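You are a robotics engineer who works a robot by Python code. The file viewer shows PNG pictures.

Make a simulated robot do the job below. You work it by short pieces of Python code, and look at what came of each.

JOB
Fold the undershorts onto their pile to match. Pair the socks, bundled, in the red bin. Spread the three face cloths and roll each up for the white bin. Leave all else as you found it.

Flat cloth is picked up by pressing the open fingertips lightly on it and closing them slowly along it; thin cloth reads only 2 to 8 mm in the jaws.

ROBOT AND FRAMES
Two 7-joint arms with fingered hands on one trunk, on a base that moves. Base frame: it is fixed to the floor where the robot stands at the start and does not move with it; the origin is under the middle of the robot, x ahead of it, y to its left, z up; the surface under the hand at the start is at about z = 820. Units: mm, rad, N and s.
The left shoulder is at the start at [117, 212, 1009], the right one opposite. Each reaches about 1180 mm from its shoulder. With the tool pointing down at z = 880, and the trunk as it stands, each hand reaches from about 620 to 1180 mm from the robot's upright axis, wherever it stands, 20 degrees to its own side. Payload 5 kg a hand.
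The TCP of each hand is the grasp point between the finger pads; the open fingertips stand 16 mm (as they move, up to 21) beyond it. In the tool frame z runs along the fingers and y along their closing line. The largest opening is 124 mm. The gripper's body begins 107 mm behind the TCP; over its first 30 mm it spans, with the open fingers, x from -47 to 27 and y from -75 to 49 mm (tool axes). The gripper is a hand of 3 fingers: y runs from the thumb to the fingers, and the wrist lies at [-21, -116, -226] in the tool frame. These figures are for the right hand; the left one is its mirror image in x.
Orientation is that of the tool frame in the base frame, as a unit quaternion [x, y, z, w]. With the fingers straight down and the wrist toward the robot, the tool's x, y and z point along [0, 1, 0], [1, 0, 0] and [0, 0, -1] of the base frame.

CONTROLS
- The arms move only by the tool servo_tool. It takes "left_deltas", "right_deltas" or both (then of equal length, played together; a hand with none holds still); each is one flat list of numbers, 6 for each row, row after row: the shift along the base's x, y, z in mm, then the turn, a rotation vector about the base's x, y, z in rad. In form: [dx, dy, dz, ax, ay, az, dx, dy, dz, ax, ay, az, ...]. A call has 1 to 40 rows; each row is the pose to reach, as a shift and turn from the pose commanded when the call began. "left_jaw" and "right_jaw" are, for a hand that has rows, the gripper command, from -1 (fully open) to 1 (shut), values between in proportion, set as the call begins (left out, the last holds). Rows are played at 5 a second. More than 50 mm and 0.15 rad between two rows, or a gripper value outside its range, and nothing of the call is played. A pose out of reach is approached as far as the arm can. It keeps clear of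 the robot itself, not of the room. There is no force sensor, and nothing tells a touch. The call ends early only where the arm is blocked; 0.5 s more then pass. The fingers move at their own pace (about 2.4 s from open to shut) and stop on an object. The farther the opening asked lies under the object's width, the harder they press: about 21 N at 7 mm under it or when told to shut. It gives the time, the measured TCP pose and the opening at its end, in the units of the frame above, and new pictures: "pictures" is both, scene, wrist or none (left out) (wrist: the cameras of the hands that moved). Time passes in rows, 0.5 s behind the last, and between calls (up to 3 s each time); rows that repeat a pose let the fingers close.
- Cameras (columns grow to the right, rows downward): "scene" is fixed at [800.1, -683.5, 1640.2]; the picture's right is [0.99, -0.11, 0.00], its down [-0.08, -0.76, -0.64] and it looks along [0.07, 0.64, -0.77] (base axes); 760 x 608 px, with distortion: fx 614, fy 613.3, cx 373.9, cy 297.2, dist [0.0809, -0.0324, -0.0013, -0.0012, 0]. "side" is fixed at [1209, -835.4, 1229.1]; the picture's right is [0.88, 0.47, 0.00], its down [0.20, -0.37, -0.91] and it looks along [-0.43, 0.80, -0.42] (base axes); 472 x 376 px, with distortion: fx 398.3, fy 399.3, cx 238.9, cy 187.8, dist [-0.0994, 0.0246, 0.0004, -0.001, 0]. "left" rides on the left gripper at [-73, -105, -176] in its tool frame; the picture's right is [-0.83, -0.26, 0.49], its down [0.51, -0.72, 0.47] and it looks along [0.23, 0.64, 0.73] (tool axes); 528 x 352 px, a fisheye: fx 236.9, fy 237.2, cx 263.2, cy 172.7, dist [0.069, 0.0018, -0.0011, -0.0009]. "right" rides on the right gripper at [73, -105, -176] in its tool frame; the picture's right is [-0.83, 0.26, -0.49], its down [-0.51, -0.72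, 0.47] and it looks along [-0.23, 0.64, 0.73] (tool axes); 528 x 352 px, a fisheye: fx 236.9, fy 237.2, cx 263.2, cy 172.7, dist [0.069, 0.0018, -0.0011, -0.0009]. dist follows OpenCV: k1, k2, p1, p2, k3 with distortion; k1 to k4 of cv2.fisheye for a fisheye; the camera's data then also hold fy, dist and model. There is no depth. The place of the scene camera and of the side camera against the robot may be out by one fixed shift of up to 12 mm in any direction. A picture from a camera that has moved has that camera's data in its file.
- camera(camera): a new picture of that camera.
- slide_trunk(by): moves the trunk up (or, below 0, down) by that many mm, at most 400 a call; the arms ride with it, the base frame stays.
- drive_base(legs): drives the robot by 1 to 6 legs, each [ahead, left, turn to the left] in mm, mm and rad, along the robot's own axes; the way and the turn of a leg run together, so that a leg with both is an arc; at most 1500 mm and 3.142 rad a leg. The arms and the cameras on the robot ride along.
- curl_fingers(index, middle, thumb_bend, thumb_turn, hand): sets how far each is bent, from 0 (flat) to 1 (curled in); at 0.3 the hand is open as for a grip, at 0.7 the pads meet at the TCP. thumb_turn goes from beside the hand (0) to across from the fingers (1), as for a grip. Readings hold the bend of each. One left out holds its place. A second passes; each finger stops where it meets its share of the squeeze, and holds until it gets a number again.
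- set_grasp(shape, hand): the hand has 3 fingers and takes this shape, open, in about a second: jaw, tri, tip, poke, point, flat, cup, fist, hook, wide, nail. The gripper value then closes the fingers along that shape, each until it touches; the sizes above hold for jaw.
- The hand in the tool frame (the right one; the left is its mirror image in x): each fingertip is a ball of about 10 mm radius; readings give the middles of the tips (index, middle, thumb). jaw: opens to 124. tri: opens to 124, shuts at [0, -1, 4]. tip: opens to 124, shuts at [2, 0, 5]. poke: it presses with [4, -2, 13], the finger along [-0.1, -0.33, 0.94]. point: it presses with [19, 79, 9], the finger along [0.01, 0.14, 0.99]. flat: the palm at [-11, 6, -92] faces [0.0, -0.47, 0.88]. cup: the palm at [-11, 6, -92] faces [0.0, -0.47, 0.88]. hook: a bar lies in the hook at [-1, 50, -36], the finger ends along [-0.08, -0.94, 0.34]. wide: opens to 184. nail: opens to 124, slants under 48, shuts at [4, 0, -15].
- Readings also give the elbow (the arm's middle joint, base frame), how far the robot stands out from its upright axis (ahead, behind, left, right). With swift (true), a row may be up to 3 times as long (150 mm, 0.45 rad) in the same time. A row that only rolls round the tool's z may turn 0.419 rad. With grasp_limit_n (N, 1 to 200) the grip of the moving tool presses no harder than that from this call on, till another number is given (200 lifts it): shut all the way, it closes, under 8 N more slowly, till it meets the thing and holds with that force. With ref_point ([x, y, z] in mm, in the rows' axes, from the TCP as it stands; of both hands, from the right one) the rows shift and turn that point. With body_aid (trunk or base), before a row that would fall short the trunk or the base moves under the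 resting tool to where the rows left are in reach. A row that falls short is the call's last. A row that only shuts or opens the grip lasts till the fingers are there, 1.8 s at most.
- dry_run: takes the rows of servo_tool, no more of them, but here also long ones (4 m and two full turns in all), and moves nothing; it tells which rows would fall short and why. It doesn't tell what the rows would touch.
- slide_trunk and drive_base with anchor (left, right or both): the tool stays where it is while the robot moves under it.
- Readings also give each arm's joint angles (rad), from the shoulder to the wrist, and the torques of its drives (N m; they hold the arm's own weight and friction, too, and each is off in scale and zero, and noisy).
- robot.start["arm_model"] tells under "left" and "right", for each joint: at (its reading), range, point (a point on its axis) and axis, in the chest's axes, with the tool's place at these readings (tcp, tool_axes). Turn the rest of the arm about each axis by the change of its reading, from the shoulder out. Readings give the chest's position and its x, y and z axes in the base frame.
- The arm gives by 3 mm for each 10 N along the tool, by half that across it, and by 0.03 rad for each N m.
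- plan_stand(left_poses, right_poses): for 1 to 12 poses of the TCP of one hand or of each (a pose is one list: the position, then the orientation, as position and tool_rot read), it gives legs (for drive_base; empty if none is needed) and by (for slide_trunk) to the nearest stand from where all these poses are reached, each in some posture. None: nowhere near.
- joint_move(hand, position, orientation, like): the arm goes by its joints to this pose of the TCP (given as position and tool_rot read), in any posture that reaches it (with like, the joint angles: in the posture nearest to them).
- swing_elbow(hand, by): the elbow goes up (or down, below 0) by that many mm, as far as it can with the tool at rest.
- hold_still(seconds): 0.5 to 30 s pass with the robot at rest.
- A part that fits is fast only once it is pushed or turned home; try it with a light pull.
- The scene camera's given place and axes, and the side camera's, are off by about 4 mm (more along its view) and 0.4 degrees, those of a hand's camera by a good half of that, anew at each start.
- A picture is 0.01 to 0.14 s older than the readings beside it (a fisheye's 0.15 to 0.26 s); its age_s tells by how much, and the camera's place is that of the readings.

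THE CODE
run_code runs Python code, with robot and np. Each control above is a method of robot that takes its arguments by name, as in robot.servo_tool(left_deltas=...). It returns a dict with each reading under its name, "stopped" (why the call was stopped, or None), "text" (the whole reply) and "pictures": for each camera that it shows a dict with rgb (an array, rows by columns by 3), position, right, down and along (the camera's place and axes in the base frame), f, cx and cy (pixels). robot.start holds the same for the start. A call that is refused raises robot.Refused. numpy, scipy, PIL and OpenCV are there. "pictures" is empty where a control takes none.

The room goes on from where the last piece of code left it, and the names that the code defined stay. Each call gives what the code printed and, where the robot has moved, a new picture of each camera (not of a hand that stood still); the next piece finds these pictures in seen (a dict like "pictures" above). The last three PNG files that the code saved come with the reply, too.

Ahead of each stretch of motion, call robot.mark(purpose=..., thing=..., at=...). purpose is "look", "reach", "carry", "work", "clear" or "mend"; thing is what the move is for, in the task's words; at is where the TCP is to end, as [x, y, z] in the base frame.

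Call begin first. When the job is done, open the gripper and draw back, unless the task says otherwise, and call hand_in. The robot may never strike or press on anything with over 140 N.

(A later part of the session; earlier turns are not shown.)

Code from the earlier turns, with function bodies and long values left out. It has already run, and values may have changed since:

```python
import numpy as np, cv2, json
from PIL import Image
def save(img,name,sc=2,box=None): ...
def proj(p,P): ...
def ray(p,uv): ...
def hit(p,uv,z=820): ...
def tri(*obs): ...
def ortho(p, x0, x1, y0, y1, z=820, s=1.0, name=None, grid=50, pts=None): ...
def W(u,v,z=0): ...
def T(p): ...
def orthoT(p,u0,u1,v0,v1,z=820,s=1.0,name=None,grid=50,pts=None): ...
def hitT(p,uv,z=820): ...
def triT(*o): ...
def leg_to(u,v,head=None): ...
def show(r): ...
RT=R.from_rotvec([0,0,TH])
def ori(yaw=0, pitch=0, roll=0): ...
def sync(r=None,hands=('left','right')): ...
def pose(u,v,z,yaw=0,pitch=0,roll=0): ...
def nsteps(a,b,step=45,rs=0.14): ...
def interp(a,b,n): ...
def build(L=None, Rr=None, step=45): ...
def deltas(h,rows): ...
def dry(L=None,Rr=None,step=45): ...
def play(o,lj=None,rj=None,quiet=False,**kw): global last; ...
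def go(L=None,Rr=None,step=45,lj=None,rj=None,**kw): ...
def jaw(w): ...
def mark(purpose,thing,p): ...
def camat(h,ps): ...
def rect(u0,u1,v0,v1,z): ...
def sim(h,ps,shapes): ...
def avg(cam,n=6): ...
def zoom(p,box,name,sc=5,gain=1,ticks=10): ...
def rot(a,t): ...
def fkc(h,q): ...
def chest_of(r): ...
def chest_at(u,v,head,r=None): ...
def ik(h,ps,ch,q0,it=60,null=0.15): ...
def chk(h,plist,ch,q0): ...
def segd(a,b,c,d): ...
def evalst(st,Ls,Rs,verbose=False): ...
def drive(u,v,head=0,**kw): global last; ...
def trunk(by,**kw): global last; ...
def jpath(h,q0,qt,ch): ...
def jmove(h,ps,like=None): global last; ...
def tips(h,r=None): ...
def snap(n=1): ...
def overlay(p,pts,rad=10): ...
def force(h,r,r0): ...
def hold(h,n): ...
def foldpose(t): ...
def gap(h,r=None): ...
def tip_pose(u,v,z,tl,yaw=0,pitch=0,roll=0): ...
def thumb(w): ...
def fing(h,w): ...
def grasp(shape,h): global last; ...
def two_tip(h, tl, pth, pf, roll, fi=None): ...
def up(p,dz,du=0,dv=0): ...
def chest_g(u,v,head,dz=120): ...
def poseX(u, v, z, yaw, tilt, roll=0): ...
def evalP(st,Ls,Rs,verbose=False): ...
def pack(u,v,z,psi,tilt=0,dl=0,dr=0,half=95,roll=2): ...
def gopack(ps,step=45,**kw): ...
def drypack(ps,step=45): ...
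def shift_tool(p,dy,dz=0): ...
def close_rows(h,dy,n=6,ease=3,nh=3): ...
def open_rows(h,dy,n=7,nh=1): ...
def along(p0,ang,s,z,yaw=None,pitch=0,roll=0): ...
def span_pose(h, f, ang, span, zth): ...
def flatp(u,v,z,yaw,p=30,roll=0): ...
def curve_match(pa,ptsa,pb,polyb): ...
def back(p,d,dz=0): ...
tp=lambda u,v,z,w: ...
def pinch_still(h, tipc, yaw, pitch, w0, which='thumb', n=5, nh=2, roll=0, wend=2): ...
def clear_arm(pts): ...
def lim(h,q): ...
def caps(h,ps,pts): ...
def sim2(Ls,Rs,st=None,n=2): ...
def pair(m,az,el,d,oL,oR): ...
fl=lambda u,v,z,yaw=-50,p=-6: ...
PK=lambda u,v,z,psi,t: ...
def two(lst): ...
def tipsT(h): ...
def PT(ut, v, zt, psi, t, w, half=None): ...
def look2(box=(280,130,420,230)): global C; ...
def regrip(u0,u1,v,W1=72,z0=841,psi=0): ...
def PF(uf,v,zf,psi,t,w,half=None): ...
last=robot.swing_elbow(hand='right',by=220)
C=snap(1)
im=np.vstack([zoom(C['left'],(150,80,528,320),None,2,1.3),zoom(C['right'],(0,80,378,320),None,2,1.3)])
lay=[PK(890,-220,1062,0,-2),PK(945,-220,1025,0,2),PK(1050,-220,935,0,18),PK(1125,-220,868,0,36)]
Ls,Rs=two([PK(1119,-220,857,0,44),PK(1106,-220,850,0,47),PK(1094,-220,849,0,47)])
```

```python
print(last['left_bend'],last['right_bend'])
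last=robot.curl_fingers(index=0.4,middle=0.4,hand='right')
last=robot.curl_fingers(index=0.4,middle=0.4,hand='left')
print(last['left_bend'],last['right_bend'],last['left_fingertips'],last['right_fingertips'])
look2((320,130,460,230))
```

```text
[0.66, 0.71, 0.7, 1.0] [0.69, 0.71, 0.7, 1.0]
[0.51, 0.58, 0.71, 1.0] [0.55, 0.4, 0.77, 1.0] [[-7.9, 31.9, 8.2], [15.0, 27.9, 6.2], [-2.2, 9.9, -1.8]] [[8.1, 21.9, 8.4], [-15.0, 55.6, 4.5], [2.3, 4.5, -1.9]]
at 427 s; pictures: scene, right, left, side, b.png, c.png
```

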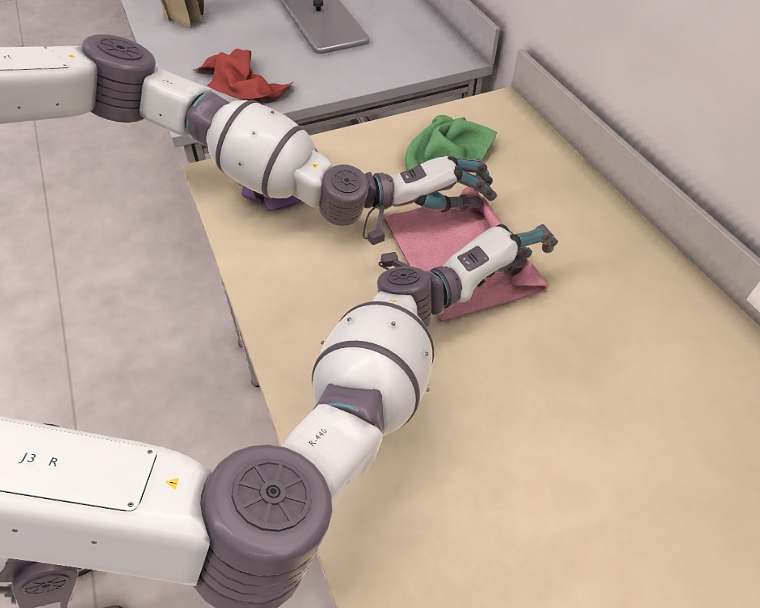

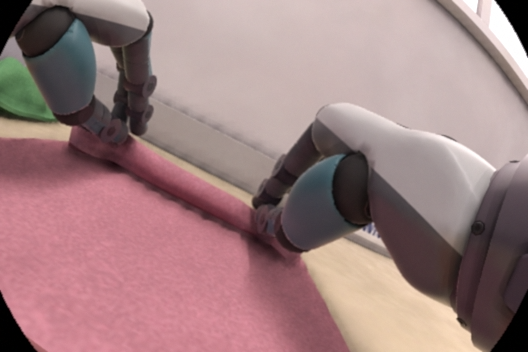

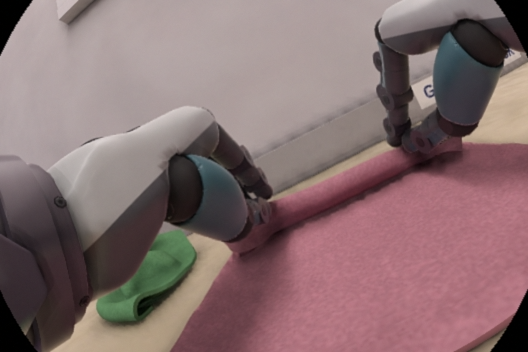

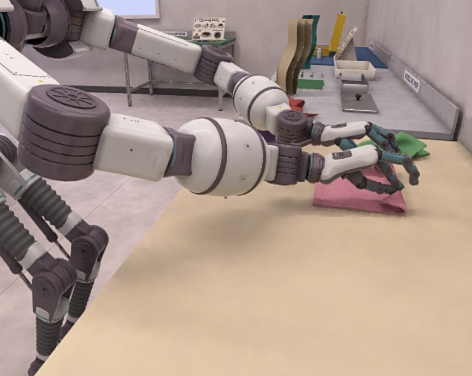

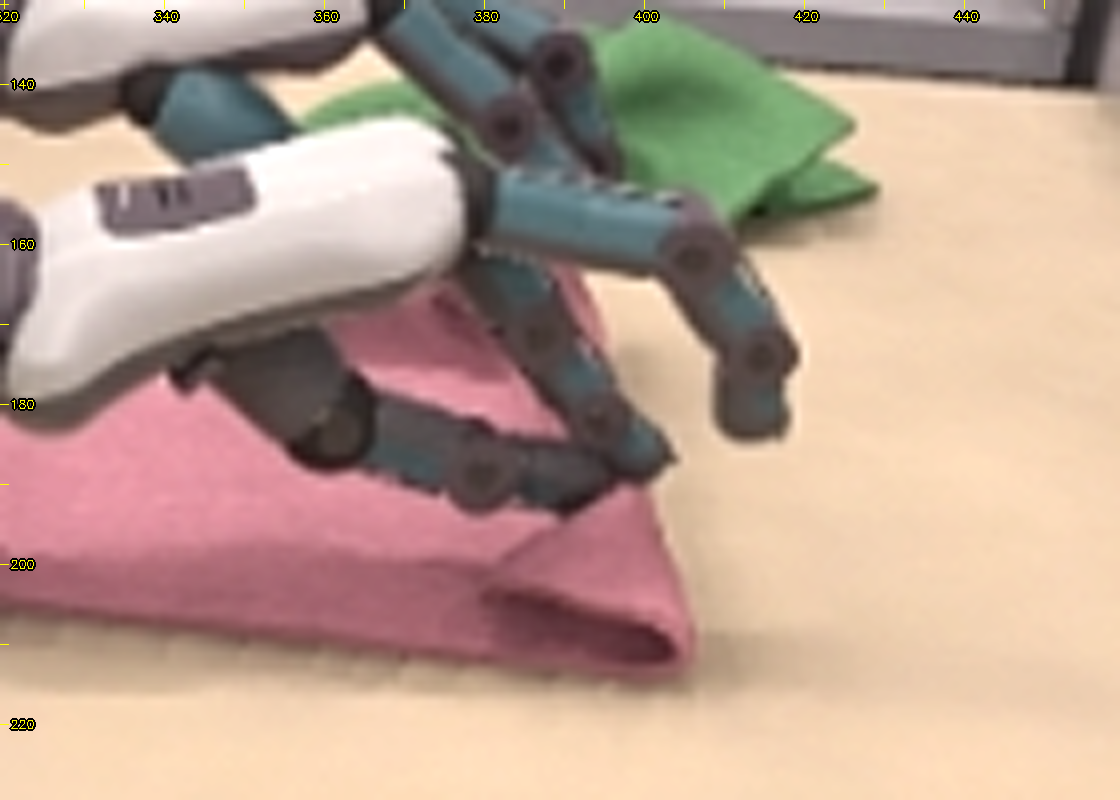

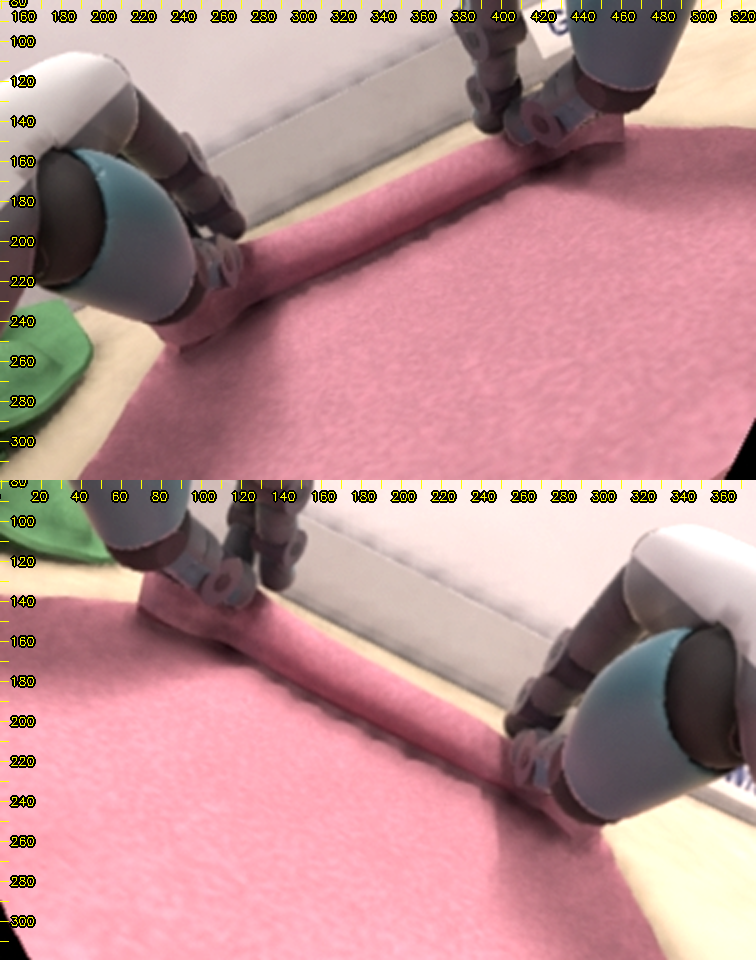

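```python
last=robot.hold_still(seconds=0.5)
print(last['left_bend'],last['right_bend'],last['left_fingertips'],last['right_fingertips'],gap('left'),gap('right'))
print(tipsT('left'),tipsT('right'))
C=snap(6)
zoom(C['scene'],(460,175,570,310),'a.png',8,1.2)
zoom(C['side'],(360,160,430,225),'b.png',14,1.2)
im=np.vstack([zoom(C['left'],(210,100,480,270),None,4,1.5),zoom(C['right'],(50,100,320,270),None,4,1.5)]); Image.fromarray(im).save('c.png')
```

```text
[0.47, 0.45, 0.75, 1.0] [0.55, 0.4, 0.77, 1.0] [[-8.2, 43.0, 7.0], [15.6, 47.7, 6.1], [-2.2, 11.1, -3.6]] [[8.1, 21.9, 8.4], [-15.5, 57.1, 5.4], [2.3, 4.5, -1.9]] [34.1 41.8] [21. 56.]
[[1126. -149.  876.]
 [1131. -125.  878.]
 [1097. -141.  860.]] [[1113. -292.  860.]
 [1137. -315.  886.]
 [1094. -299.  854.]]
at 427 s; pictures: scene, left, side, a.png, b.png, c.png
```

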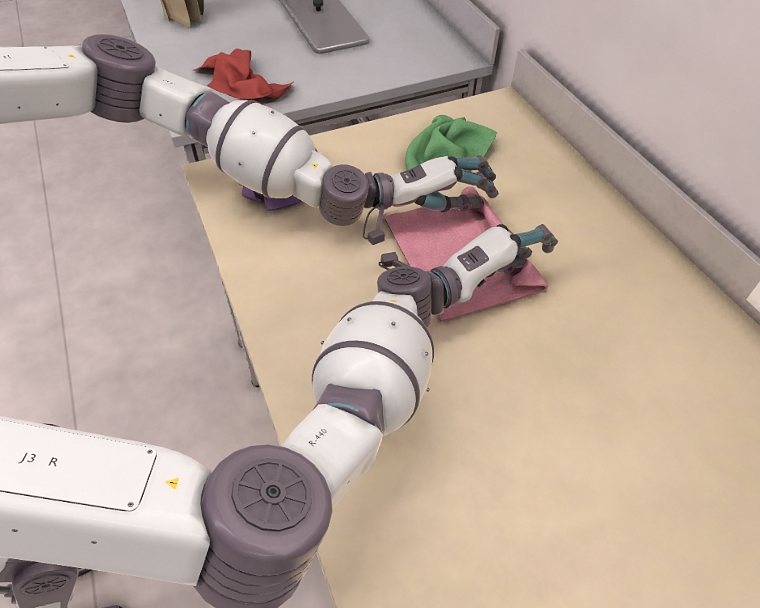

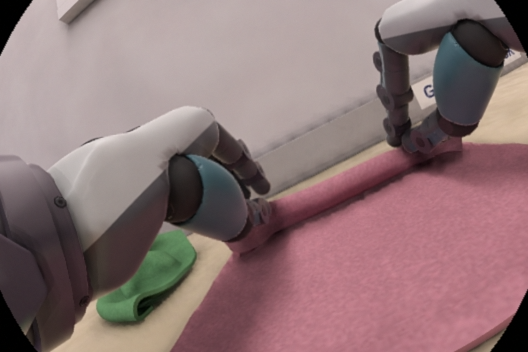

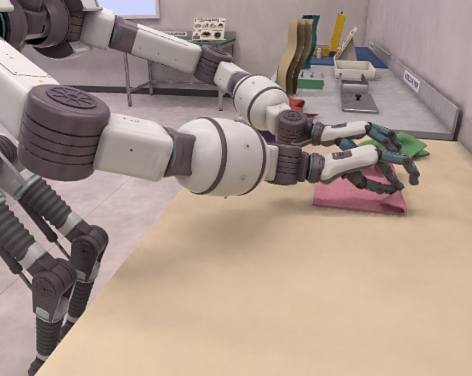

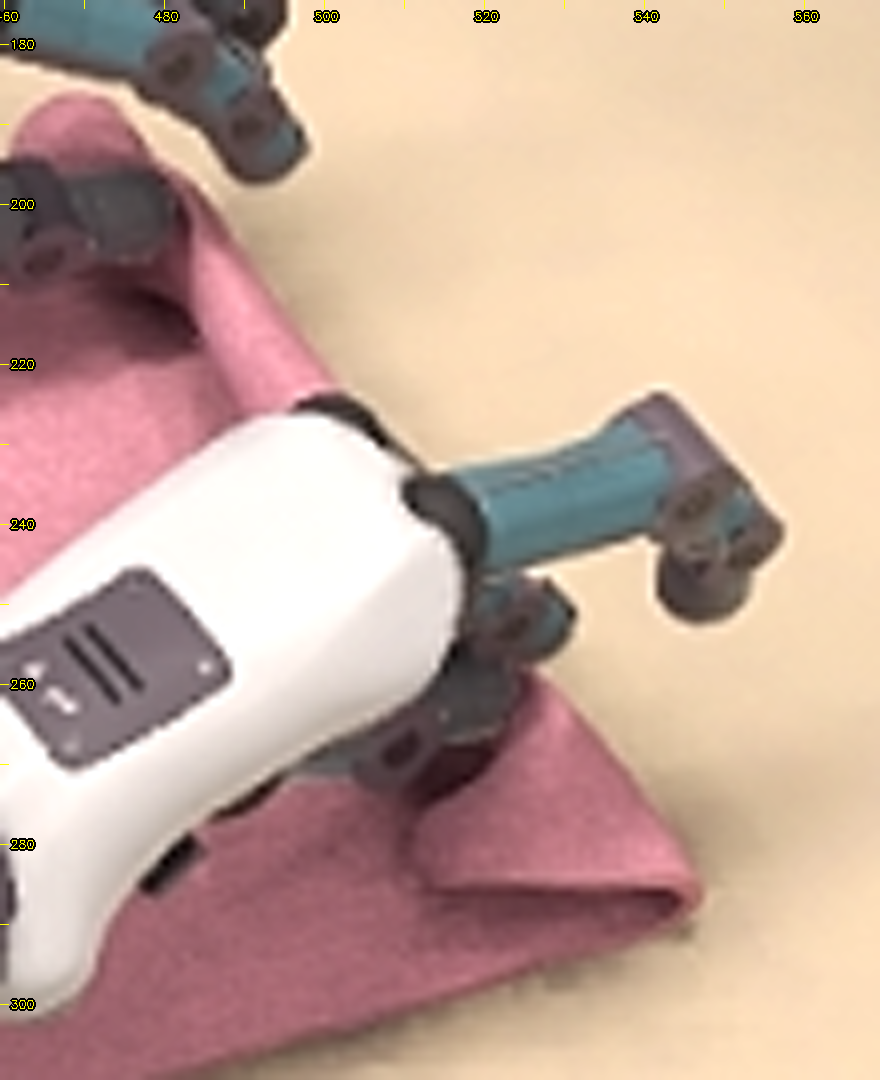

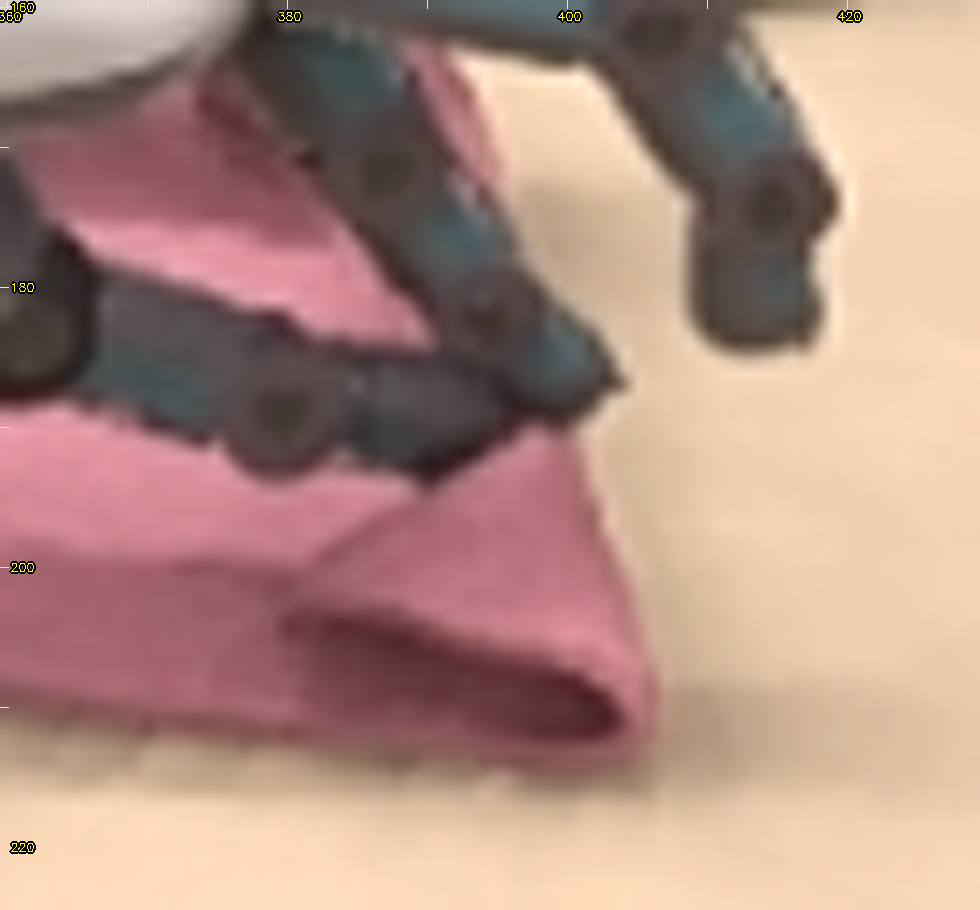

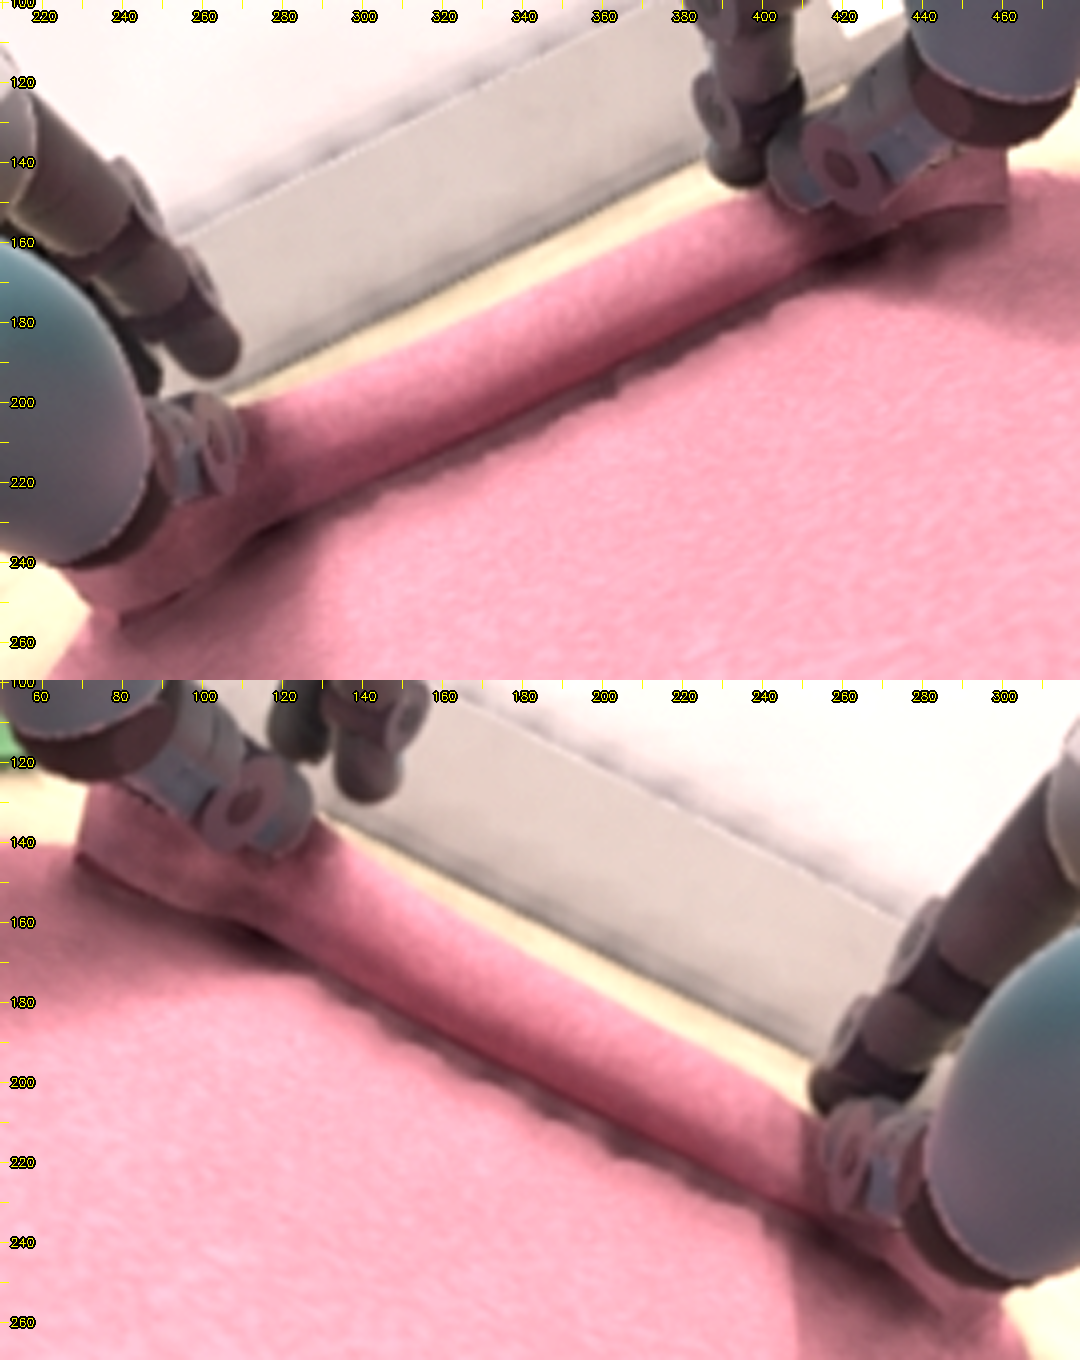

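```python
HF=92
Ls,Rs=two([pack(1088,-222,875,0,40,half=82,roll=7)]); go(Ls,Rs,step=14,quiet=True)
Ls,Rs=two([PF(1140,-222,905,0,15,50),PF(1162,-222,870,0,-6,70)]); go(Ls,Rs,step=[14,12],lj=jaw(70),rj=jaw(70))
print(tipsT('left'),tipsT('right'))
C=snap(4)
zoom(C['side'],(340,150,440,230),'b.png',10,1.2)
a=orthoT(C['left'],1000,1200,-400,-50,835,2.2,None,25); b=orthoT(C['right'],1000,1200,-400,-50,835,2.2,None,25)
Image.fromarray(np.vstack([a,b])).save('a.png')
im=np.vstack([zoom(C['left'],(150,80,528,320),None,2,1.3),zoom(C['right'],(0,80,378,320),None,2,1.3)]); Image.fromarray(im).save('c.png')
```

```text
t 430.7 stop None base [  78. -216.] -0.002
  left [1117.  -130.2  879. ] w 70.9 j [2.039, 0.302, -1.689, 0.808, 1.422, -0.915, 0.635] elb [ 629.  102. 1171.]
  right [1116.4 -314.7  880.3] w 68.5 j [2.093, 0.298, -1.834, 0.806, 1.553, -0.859, 0.627] elb [ 623. -537. 1189.]
  err {'left': 1.1, 'right': 1.1}
[[1162. -138.  871.]
 [1161. -115.  868.]
 [1071. -131.  880.]] [[1161. -306.  872.]
 [1160. -330.  868.]
 [1070. -315.  881.]]
at 431 s; pictures: scene, right, left, side, b.png, a.png, c.png
```

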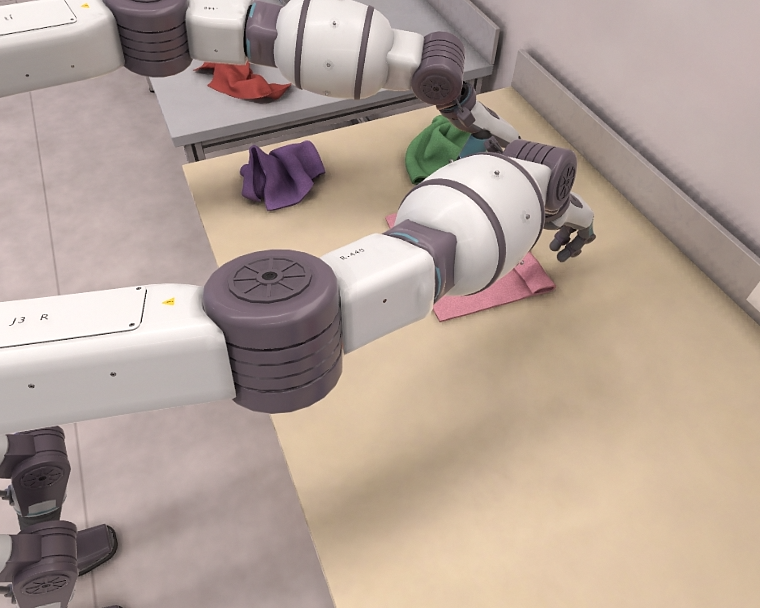

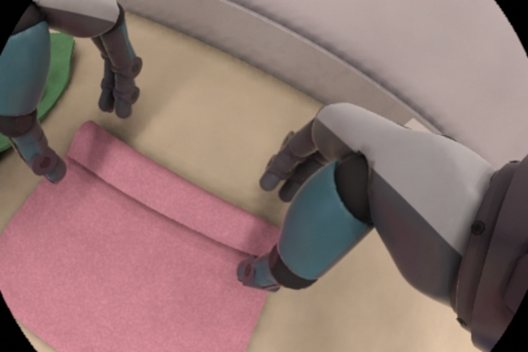

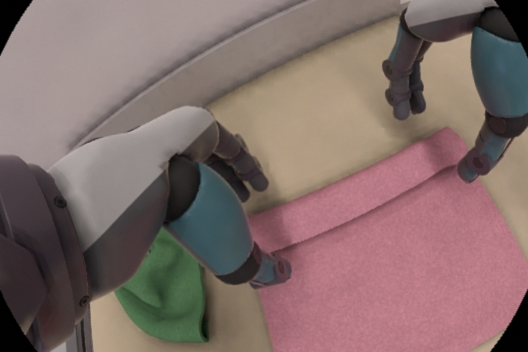

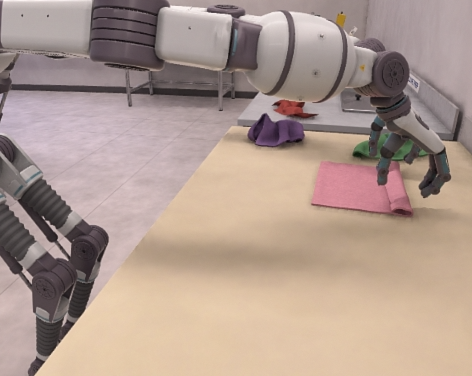

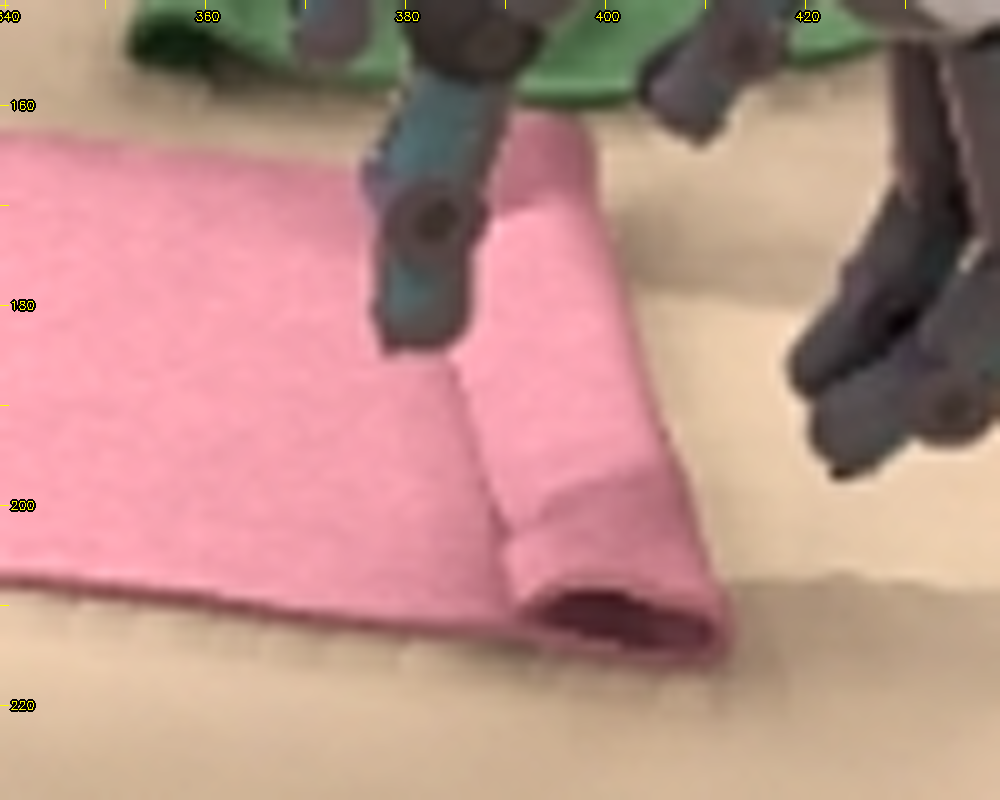

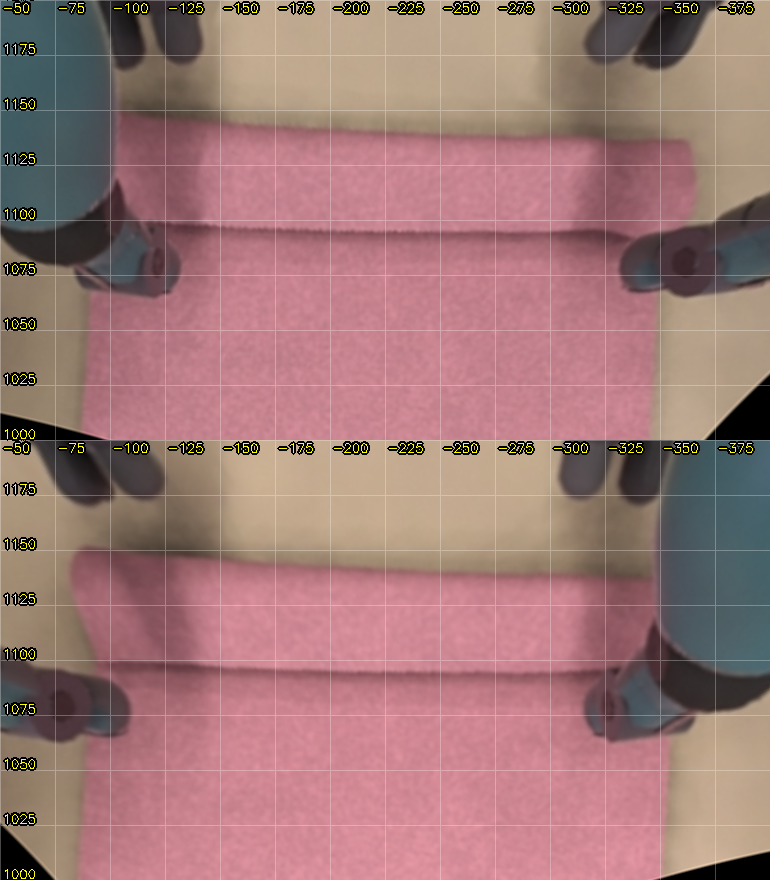

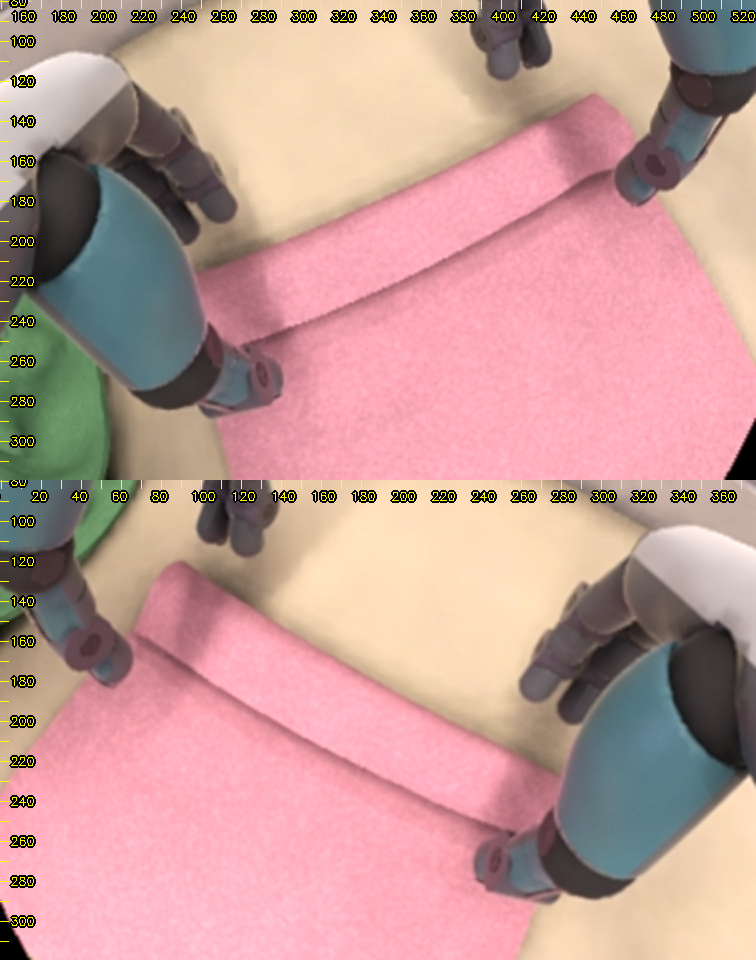

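```python
import time
C=snap(2)
zoom(C['scene'],(200,60,760,400),'a.png',2,1.1,ticks=20)
zoom(C['side'],(260,120,430,240),'b.png',7,1.2)
im=np.vstack([zoom(C['left'],(150,80,528,320),None,2,1.3),zoom(C['right'],(0,80,378,320),None,2,1.3)]); Image.fromarray(im).save('c.png')
print(tipsT('left'),tipsT('right'))
```

```text
[[1162. -138.  871.]
 [1161. -115.  868.]
 [1071. -131.  880.]] [[1161. -306.  872.]
 [1160. -330.  868.]
 [1070. -315.  881.]]
at 431 s; pictures: a.png, b.png, c.png
```

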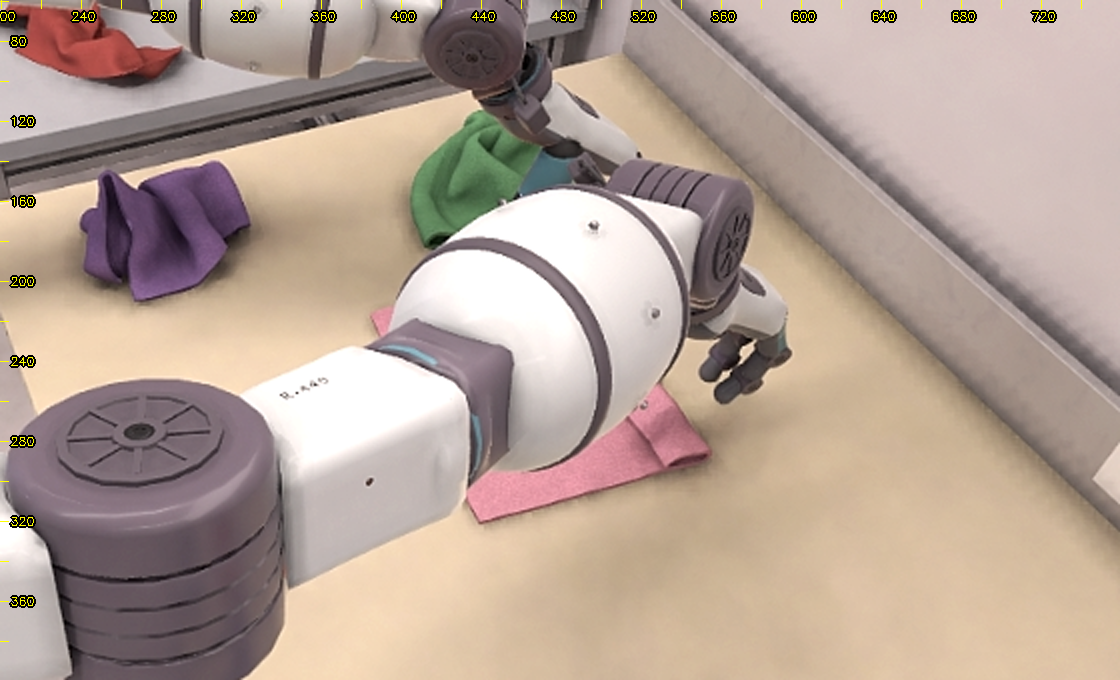

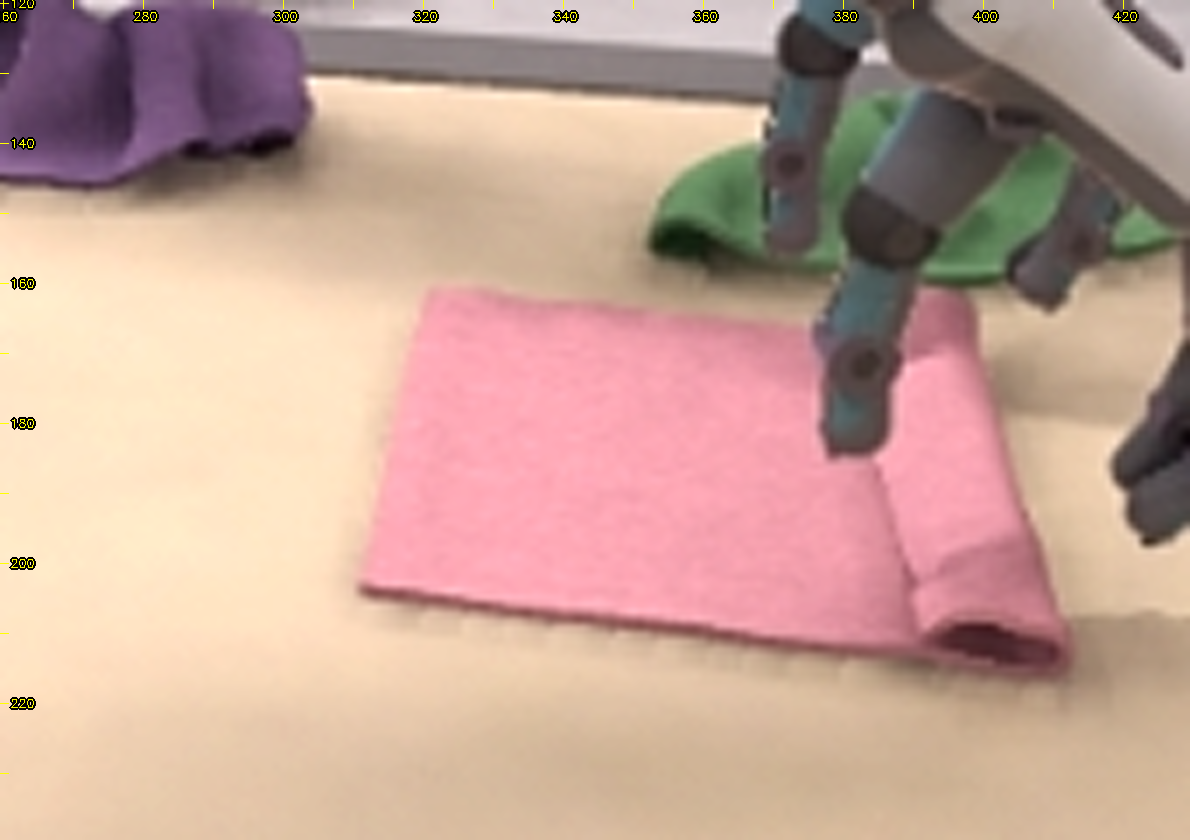

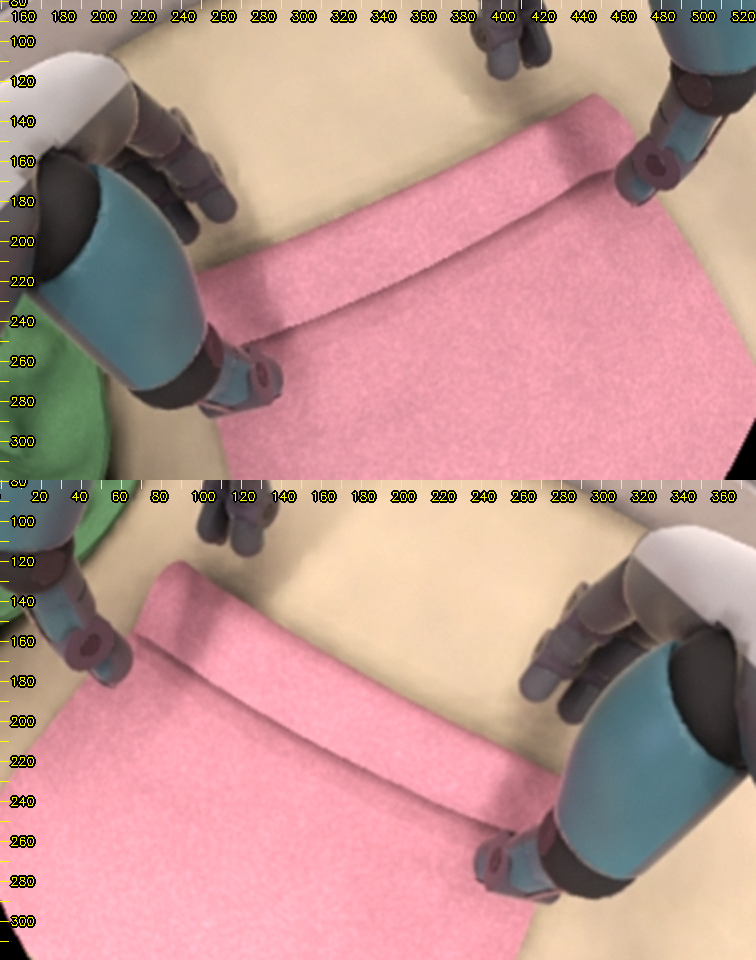

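```python
def profile(p,v,u0,u1,z0=805,z1=885,s=7,name=None,gain=1.2,marks=None):
    us=np.arange(u0,u1,1/s); zs=np.arange(z1,z0,-1/s)
    uu,zz=np.meshgrid(us,zs)
    P=np.stack([uu.ravel(),np.full(uu.size,float(v)),zz.ravel()],1)
    Pw=RT.apply(P)
    px=np.asarray(proj(p,Pw)).reshape(len(zs),len(us),2).astype(np.float32)
    im=cv2.remap(np.clip(p['rgb'].astype(float)*gain,0,255).astype(np.uint8),px[...,0],px[...,1],cv2.INTER_CUBIC)
    for u in range(int(-(-u0//10)*10),int(u1),10):
        X=int((u-u0)*s); cv2.line(im,(X,0),(X,8),(0,0,255),1)
        if u%20==0: cv2.putText(im,str(u),(X-16,22),0,0.45,(0,0,160),1)
    for z in range(int(-(-z0//10)*10),int(z1),10):
        Y=int((z1-z)*s); cv2.line(im,(0,Y),(8,Y),(0,0,255),1); cv2.putText(im,str(z),(10,Y+4),0,0.45,(0,0,160),1)
    for (u,z,r) in (marks or []): cv2.circle(im,(int((u-u0)*s),int((z1-z)*s)),int(r*s),(255,255,0),1)
    if name: Image.fromarray(im).save(name)
    return im
print(W(1000,-300,820),RT.apply([1000,-300,820]))
S=avg('side',6)
profile(S,-357,1040,1180,name='a.png');
import os,shutil; print(shutil.which('gcc'),shutil.which('cc'),os.cpu_count())
```

```text
[1044.02   -3.63  820.  ] [1044.02   -3.63  820.  ]
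None None 2
at 431 s; pictures: a.png
```

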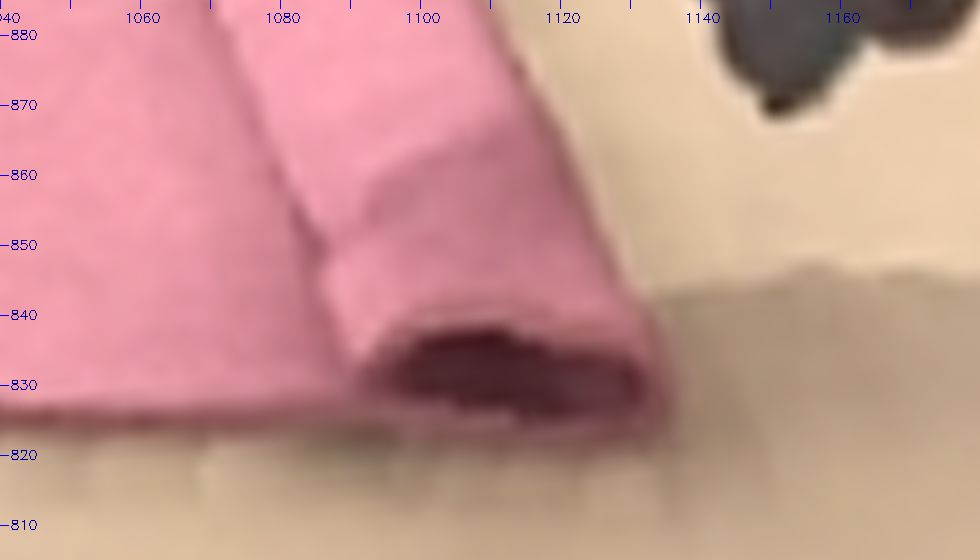

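```python
Lp=avg('left',4); Rp=avg('right',4)
a=orthoT(Lp,1060,1190,-380,-60,z=832,s=3,name=None,grid=20)
b=orthoT(Rp,1060,1190,-380,-60,z=832,s=3,name=None,grid=20)
Image.fromarray(np.vstack([np.asarray(a),np.asarray(b)])).save('a.png')
```

```text
at 431 s; pictures: a.png
```

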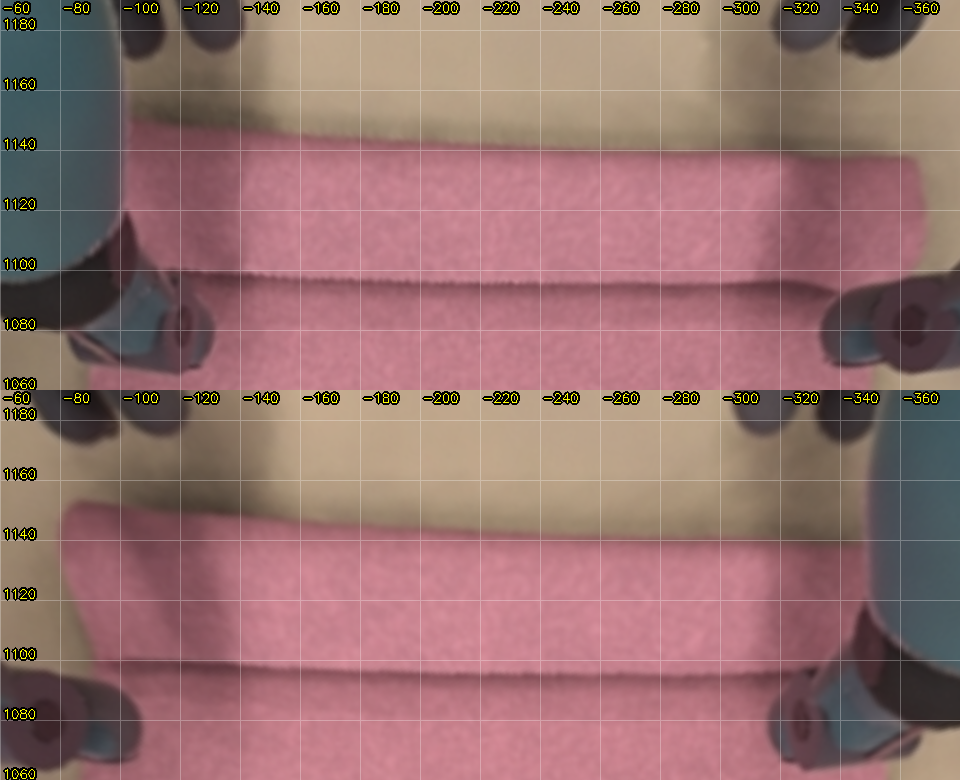

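```python
def prof(v=-357,u0=1000,u1=1180,n=3,s=5.5,name='a.png'):
    S=avg('side',n)
    return profile(S,v,u0,u1,s=s,name=name)
def tops(u0=1000,u1=1190,z=835,v0=-380,v1=-60,name='b.png',s=2.6):
    a=orthoT(avg('left',2),u0,u1,v0,v1,z=z,s=s,name=None,grid=20)
    b=orthoT(avg('right',2),u0,u1,v0,v1,z=z,s=s,name=None,grid=20)
    Image.fromarray(np.vstack([np.asarray(a),np.asarray(b)])).save(name)
ub=1143.5; vm=-222.5
path=[(ub+17,850,-2.8),(ub+14,834,-2.8),(ub+8,833.5,-2.8),(ub+2,838,-2.8),(ub-6,843.5,-2.6),(ub-16,848,-2.4)]
Ls,Rs=two([PF(u,vm,z,ps,-6,70) for u,z,ps in path])
mark('work','pink face cloth',Rs[-1])
play({'left':Ls,'right':Rs})
print(tipsT('left'),tipsT('right'))
prof(); tops(1040,1190)
```

```text
t 432.5 stop None base [  78. -216.] -0.002
  left [1084.7 -127.7  858.3] w 70.7 j [2.032, 0.382, -1.723, 0.974, 1.372, -0.883, 0.71] elb [ 617.  137. 1165.]
  right [1077.2 -314.5  857.8] w 68.8 j [2.124, 0.382, -1.916, 1.033, 1.435, -0.82, 0.873] elb [ 615. -580. 1200.]
  err {'left': 2.1, 'right': 2.2}
[[1129. -138.  850.]
 [1129. -114.  847.]
 [1039. -126.  859.]] [[1122. -308.  850.]
 [1121. -332.  846.]
 [1031. -313.  859.]]
at 433 s; pictures: scene, right, left, side, a.png, b.png
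```

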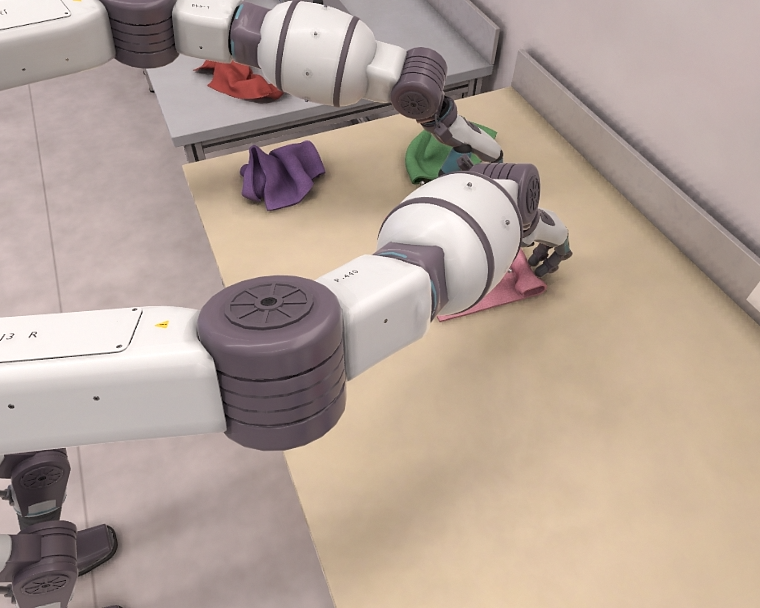

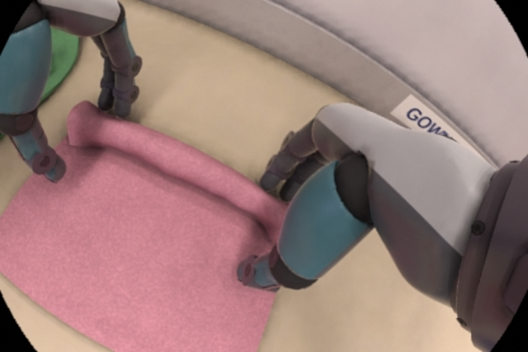

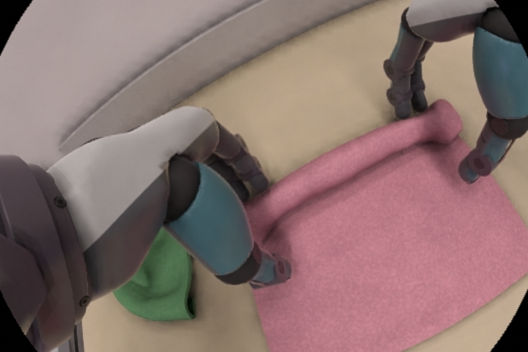

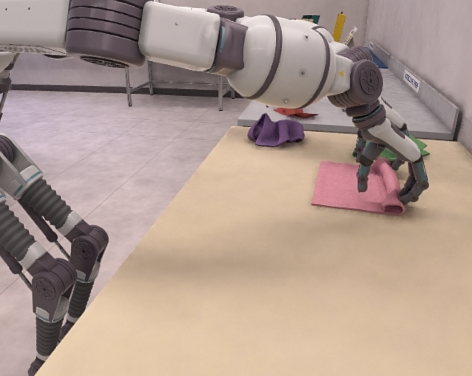

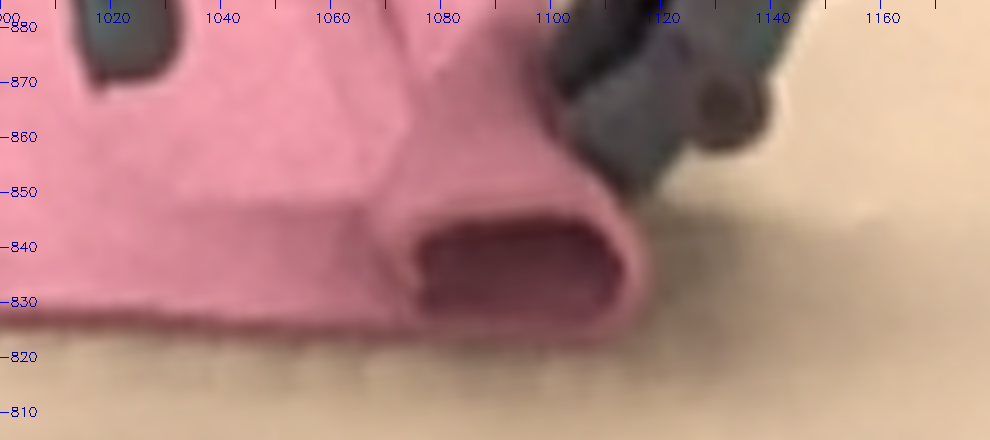

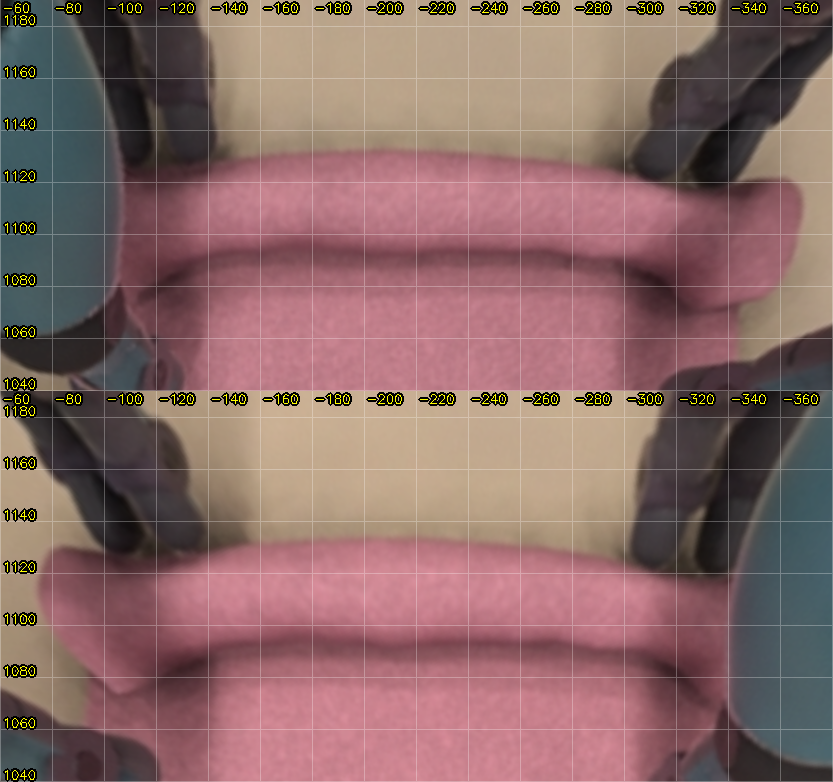

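```python
Lp=avg('left',5); Rp=avg('right',5)
im=np.vstack([zoom(Lp,(230,80,490,270),None,3,1.4),zoom(Rp,(40,80,300,270),None,3,1.4)]); Image.fromarray(im).save('c.png')
zoom(avg('side',5),(365,155,425,220),'b.png',12,1.2);
```

```text
at 433 s; pictures: c.png, b.png
```

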